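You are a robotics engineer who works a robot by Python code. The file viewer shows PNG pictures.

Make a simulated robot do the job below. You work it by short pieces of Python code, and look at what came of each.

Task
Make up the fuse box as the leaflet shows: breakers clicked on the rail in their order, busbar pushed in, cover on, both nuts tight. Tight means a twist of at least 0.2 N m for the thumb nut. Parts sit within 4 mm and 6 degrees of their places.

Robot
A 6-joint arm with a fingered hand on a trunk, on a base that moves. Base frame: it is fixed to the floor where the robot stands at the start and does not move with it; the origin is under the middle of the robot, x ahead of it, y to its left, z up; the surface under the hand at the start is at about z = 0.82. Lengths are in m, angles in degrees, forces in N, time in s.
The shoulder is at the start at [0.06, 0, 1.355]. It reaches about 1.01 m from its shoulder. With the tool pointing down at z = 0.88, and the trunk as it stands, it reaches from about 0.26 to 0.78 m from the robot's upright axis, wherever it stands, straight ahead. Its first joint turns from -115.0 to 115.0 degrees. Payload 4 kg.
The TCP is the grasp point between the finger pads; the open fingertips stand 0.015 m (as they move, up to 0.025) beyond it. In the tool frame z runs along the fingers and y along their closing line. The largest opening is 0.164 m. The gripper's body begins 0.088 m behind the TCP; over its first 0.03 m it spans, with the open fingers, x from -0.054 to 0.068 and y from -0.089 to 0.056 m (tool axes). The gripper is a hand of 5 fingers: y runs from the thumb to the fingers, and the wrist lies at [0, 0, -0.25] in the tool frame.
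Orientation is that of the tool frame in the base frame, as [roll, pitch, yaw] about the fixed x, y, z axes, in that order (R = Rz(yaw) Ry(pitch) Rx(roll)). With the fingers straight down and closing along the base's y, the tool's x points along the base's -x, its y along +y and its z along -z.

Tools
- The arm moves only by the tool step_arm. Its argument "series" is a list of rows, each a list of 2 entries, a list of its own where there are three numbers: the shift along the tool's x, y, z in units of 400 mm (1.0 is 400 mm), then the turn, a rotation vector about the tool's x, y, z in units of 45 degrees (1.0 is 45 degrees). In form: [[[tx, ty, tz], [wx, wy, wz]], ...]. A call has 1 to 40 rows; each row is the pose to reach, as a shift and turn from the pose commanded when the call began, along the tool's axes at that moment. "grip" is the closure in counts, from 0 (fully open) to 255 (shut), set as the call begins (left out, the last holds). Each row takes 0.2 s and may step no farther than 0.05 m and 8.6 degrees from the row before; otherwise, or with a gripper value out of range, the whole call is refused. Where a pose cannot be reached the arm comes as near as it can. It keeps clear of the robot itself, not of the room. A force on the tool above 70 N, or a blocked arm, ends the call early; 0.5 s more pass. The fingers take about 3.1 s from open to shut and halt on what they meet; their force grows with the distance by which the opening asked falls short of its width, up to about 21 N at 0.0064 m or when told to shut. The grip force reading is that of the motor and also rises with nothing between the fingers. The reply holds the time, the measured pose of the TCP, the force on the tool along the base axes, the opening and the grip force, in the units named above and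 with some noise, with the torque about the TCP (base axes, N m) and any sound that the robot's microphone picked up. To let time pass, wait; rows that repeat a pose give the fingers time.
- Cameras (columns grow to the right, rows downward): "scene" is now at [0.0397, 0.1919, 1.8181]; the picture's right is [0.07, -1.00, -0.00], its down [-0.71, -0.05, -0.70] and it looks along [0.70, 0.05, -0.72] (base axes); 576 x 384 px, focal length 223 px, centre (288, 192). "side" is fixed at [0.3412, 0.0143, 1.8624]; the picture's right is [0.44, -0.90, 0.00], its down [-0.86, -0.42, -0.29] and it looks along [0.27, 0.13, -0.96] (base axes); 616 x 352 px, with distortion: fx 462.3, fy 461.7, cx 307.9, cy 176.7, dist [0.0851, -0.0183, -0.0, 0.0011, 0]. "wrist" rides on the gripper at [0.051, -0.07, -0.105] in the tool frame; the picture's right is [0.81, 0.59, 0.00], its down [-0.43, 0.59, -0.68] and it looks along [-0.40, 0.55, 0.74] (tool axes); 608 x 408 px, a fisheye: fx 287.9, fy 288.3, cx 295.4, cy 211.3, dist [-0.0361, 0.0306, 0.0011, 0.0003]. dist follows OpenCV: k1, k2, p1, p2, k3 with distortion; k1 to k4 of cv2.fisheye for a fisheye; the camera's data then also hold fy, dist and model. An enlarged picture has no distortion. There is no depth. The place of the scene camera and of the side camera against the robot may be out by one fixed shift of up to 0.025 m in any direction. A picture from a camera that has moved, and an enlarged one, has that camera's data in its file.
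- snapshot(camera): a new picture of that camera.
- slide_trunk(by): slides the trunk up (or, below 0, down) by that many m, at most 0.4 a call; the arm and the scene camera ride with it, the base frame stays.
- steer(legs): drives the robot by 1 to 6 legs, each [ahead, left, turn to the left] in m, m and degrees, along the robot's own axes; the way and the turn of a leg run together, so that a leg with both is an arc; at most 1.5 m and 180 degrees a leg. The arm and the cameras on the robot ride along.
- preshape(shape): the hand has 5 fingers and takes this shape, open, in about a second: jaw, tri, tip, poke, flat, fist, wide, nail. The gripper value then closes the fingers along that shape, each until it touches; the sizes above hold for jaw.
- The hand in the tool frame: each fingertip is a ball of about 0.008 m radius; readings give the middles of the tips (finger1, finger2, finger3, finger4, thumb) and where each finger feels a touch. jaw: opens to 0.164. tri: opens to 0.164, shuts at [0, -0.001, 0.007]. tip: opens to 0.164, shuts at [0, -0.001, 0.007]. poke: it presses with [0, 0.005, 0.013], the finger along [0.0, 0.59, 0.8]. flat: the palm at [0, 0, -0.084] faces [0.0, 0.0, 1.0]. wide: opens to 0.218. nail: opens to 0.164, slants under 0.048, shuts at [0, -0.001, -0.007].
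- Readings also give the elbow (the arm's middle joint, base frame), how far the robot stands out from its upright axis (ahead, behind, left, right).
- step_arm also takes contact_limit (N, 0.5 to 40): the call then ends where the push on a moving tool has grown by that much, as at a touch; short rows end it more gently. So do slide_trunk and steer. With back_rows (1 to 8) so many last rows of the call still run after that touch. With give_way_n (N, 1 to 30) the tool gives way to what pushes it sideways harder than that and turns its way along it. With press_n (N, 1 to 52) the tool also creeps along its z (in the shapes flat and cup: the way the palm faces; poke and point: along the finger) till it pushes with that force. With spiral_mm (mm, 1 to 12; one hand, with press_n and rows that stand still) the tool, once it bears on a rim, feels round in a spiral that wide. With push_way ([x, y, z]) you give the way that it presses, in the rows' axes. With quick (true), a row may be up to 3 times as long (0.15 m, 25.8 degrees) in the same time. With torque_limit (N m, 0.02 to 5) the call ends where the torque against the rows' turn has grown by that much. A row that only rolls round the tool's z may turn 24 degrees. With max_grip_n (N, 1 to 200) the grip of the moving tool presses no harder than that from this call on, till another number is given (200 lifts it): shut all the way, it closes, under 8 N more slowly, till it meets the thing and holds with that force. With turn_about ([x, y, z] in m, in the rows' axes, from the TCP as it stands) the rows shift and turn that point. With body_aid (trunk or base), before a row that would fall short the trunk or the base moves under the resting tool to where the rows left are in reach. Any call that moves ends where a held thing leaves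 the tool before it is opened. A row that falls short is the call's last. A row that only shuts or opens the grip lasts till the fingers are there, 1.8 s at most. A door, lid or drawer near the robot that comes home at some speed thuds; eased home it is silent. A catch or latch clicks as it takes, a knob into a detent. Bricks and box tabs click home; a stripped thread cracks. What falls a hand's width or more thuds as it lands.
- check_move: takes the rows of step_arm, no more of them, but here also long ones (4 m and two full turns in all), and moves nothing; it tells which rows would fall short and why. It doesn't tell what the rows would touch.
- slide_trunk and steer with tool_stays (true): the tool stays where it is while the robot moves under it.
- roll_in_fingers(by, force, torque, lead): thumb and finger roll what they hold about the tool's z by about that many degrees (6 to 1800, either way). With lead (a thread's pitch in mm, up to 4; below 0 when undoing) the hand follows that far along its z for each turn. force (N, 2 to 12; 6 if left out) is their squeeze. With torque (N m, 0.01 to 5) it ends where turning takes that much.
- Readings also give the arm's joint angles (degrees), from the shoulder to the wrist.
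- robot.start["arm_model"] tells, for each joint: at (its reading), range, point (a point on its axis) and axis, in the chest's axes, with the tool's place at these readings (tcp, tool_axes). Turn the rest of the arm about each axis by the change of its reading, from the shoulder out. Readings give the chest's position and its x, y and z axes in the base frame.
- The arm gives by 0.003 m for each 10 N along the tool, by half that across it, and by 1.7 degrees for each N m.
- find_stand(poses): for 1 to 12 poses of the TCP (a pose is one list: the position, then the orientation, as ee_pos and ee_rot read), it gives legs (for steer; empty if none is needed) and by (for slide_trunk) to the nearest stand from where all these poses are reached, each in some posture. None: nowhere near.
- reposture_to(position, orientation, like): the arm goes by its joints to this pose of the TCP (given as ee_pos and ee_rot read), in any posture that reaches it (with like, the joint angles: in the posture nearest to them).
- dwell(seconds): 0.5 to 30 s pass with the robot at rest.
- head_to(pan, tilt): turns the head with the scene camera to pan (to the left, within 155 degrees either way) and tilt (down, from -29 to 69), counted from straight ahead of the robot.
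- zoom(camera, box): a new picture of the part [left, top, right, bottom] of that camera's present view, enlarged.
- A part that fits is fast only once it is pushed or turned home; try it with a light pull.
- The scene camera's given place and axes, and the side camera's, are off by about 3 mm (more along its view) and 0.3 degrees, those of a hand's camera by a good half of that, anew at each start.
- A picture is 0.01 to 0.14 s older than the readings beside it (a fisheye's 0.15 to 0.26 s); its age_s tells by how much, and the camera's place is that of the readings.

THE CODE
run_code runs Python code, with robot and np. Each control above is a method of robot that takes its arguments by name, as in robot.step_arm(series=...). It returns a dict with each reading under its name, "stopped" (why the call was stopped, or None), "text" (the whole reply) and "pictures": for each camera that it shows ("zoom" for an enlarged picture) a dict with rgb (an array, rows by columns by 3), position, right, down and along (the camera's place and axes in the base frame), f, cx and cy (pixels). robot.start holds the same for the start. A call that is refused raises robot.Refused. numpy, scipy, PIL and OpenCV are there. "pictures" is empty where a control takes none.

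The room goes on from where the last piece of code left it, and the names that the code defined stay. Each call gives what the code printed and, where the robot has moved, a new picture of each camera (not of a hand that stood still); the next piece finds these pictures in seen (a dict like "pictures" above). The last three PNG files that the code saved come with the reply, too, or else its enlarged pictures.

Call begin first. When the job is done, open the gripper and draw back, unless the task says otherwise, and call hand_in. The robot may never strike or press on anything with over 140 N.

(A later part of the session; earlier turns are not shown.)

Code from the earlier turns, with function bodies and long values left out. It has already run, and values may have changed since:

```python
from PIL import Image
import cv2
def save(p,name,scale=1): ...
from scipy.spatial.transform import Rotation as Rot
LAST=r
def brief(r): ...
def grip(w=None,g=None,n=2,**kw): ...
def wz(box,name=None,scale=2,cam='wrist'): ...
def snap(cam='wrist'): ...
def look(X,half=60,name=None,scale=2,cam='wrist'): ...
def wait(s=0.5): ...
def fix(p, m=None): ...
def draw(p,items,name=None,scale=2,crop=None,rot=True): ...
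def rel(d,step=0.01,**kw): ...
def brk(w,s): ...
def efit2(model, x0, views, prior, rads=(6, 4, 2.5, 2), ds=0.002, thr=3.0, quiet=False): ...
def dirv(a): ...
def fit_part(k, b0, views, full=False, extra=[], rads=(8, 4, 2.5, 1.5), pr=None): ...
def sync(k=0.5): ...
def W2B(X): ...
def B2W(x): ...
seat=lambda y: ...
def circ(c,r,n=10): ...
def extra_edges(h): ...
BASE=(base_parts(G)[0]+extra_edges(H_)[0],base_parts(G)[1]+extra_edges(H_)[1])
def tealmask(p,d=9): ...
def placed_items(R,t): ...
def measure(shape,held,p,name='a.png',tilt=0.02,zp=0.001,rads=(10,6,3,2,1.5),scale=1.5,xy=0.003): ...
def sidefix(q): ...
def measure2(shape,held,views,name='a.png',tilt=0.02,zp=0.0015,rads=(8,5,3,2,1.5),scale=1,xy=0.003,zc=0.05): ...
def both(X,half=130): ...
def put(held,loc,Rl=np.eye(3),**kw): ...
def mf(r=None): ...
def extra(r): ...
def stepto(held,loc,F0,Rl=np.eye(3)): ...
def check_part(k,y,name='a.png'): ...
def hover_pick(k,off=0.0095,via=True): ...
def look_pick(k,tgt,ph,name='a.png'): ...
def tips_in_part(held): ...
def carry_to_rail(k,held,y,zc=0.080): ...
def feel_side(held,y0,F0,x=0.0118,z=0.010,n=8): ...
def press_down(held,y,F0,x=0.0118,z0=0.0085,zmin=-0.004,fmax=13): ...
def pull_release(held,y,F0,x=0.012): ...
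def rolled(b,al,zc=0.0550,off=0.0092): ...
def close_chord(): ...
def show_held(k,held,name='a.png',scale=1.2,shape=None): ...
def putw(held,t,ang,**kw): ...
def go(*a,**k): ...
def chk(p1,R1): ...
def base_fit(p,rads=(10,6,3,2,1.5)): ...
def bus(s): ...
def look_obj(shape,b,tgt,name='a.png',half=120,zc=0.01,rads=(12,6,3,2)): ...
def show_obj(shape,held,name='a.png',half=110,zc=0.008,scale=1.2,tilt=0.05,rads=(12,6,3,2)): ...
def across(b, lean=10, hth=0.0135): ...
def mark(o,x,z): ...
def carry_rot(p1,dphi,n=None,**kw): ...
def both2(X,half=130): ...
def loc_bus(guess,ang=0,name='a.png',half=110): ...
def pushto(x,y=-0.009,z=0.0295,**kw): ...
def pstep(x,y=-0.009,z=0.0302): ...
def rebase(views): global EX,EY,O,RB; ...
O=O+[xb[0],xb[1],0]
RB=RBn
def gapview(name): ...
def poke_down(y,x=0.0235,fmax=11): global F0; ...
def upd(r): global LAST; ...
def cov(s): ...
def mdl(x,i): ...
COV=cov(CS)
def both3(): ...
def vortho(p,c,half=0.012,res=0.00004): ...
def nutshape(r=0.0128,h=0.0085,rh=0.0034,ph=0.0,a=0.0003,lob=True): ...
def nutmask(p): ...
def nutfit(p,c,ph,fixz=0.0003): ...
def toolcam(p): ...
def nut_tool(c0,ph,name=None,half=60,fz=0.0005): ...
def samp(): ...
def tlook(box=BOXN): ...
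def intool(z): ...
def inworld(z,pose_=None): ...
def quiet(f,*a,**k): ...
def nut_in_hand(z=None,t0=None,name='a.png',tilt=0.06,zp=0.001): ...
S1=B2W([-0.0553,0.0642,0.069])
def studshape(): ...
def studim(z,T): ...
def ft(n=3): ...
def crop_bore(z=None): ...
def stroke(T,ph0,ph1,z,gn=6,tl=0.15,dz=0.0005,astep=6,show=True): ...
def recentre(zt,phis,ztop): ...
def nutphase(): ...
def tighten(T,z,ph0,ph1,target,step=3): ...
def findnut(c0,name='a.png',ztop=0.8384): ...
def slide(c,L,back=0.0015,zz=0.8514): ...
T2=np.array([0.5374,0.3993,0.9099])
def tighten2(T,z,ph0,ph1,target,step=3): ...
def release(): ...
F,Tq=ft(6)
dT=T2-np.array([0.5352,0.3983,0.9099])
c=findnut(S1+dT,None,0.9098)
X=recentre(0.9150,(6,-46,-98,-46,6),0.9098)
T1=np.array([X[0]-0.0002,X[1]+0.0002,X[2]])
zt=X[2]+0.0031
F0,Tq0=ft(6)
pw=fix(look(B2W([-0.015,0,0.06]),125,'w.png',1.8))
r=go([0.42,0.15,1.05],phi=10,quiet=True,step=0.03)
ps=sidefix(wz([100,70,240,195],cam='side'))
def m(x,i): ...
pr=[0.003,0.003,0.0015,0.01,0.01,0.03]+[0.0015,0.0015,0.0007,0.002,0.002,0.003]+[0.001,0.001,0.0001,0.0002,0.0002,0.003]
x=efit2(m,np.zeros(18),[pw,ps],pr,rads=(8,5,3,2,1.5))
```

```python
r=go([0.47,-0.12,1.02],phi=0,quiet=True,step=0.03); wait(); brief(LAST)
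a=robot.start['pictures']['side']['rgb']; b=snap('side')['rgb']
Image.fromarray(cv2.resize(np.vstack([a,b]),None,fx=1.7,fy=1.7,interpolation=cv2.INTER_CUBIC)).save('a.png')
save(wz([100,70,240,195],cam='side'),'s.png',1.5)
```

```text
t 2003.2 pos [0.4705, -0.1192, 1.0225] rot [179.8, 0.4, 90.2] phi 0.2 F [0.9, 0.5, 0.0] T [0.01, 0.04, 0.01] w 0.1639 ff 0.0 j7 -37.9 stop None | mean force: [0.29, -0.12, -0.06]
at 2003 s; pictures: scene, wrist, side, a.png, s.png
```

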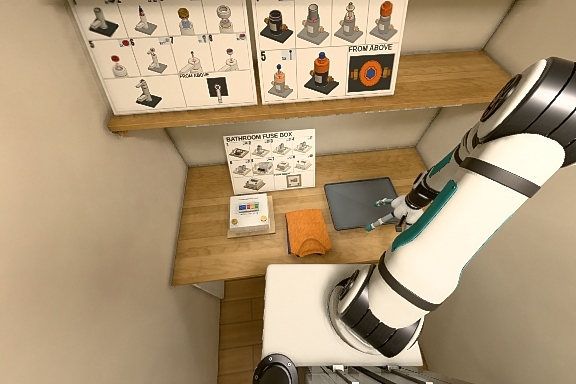

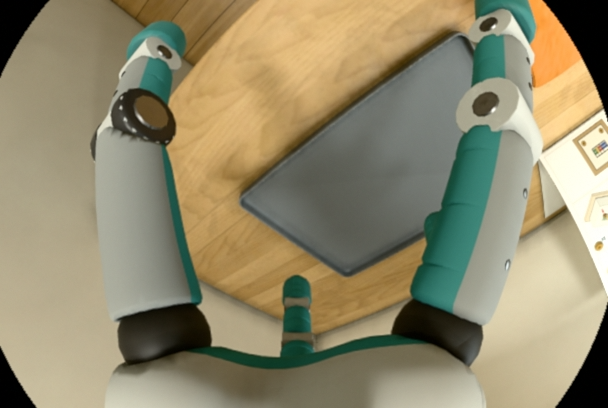

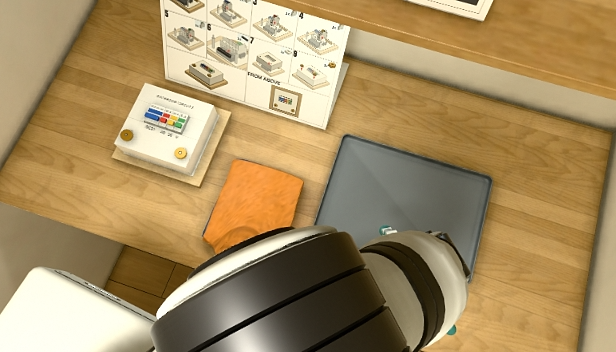

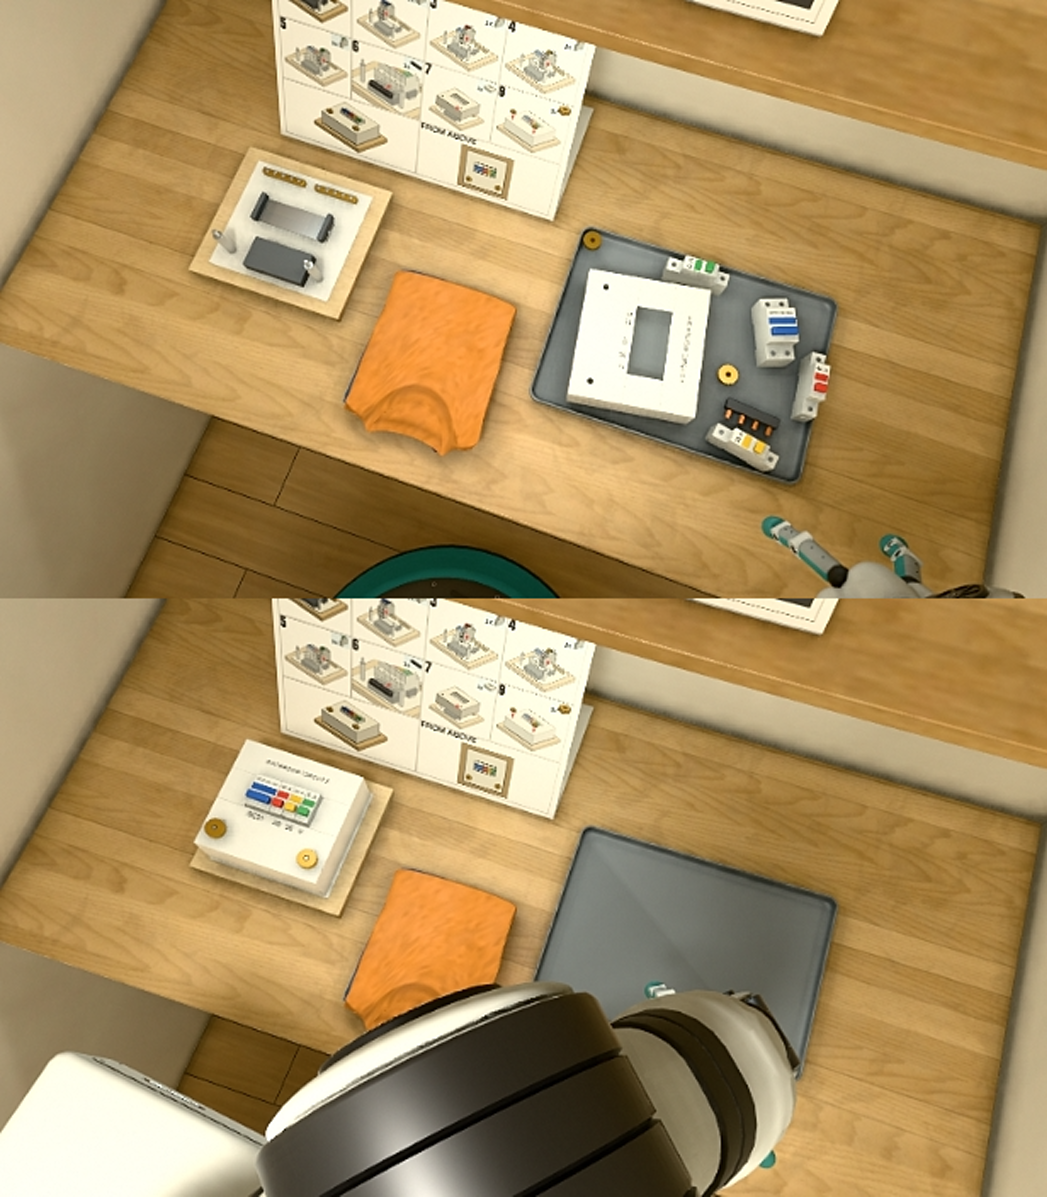

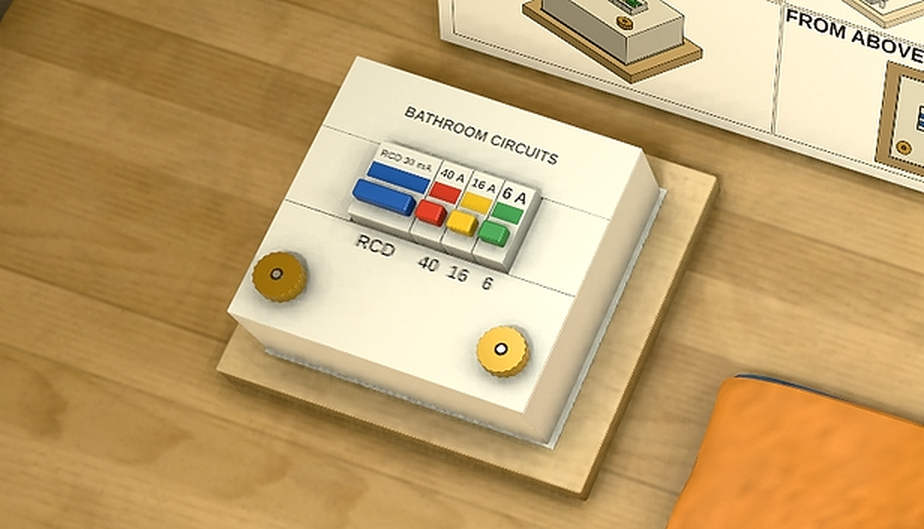

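Request:
hand_in()

```text
Handed in.
```

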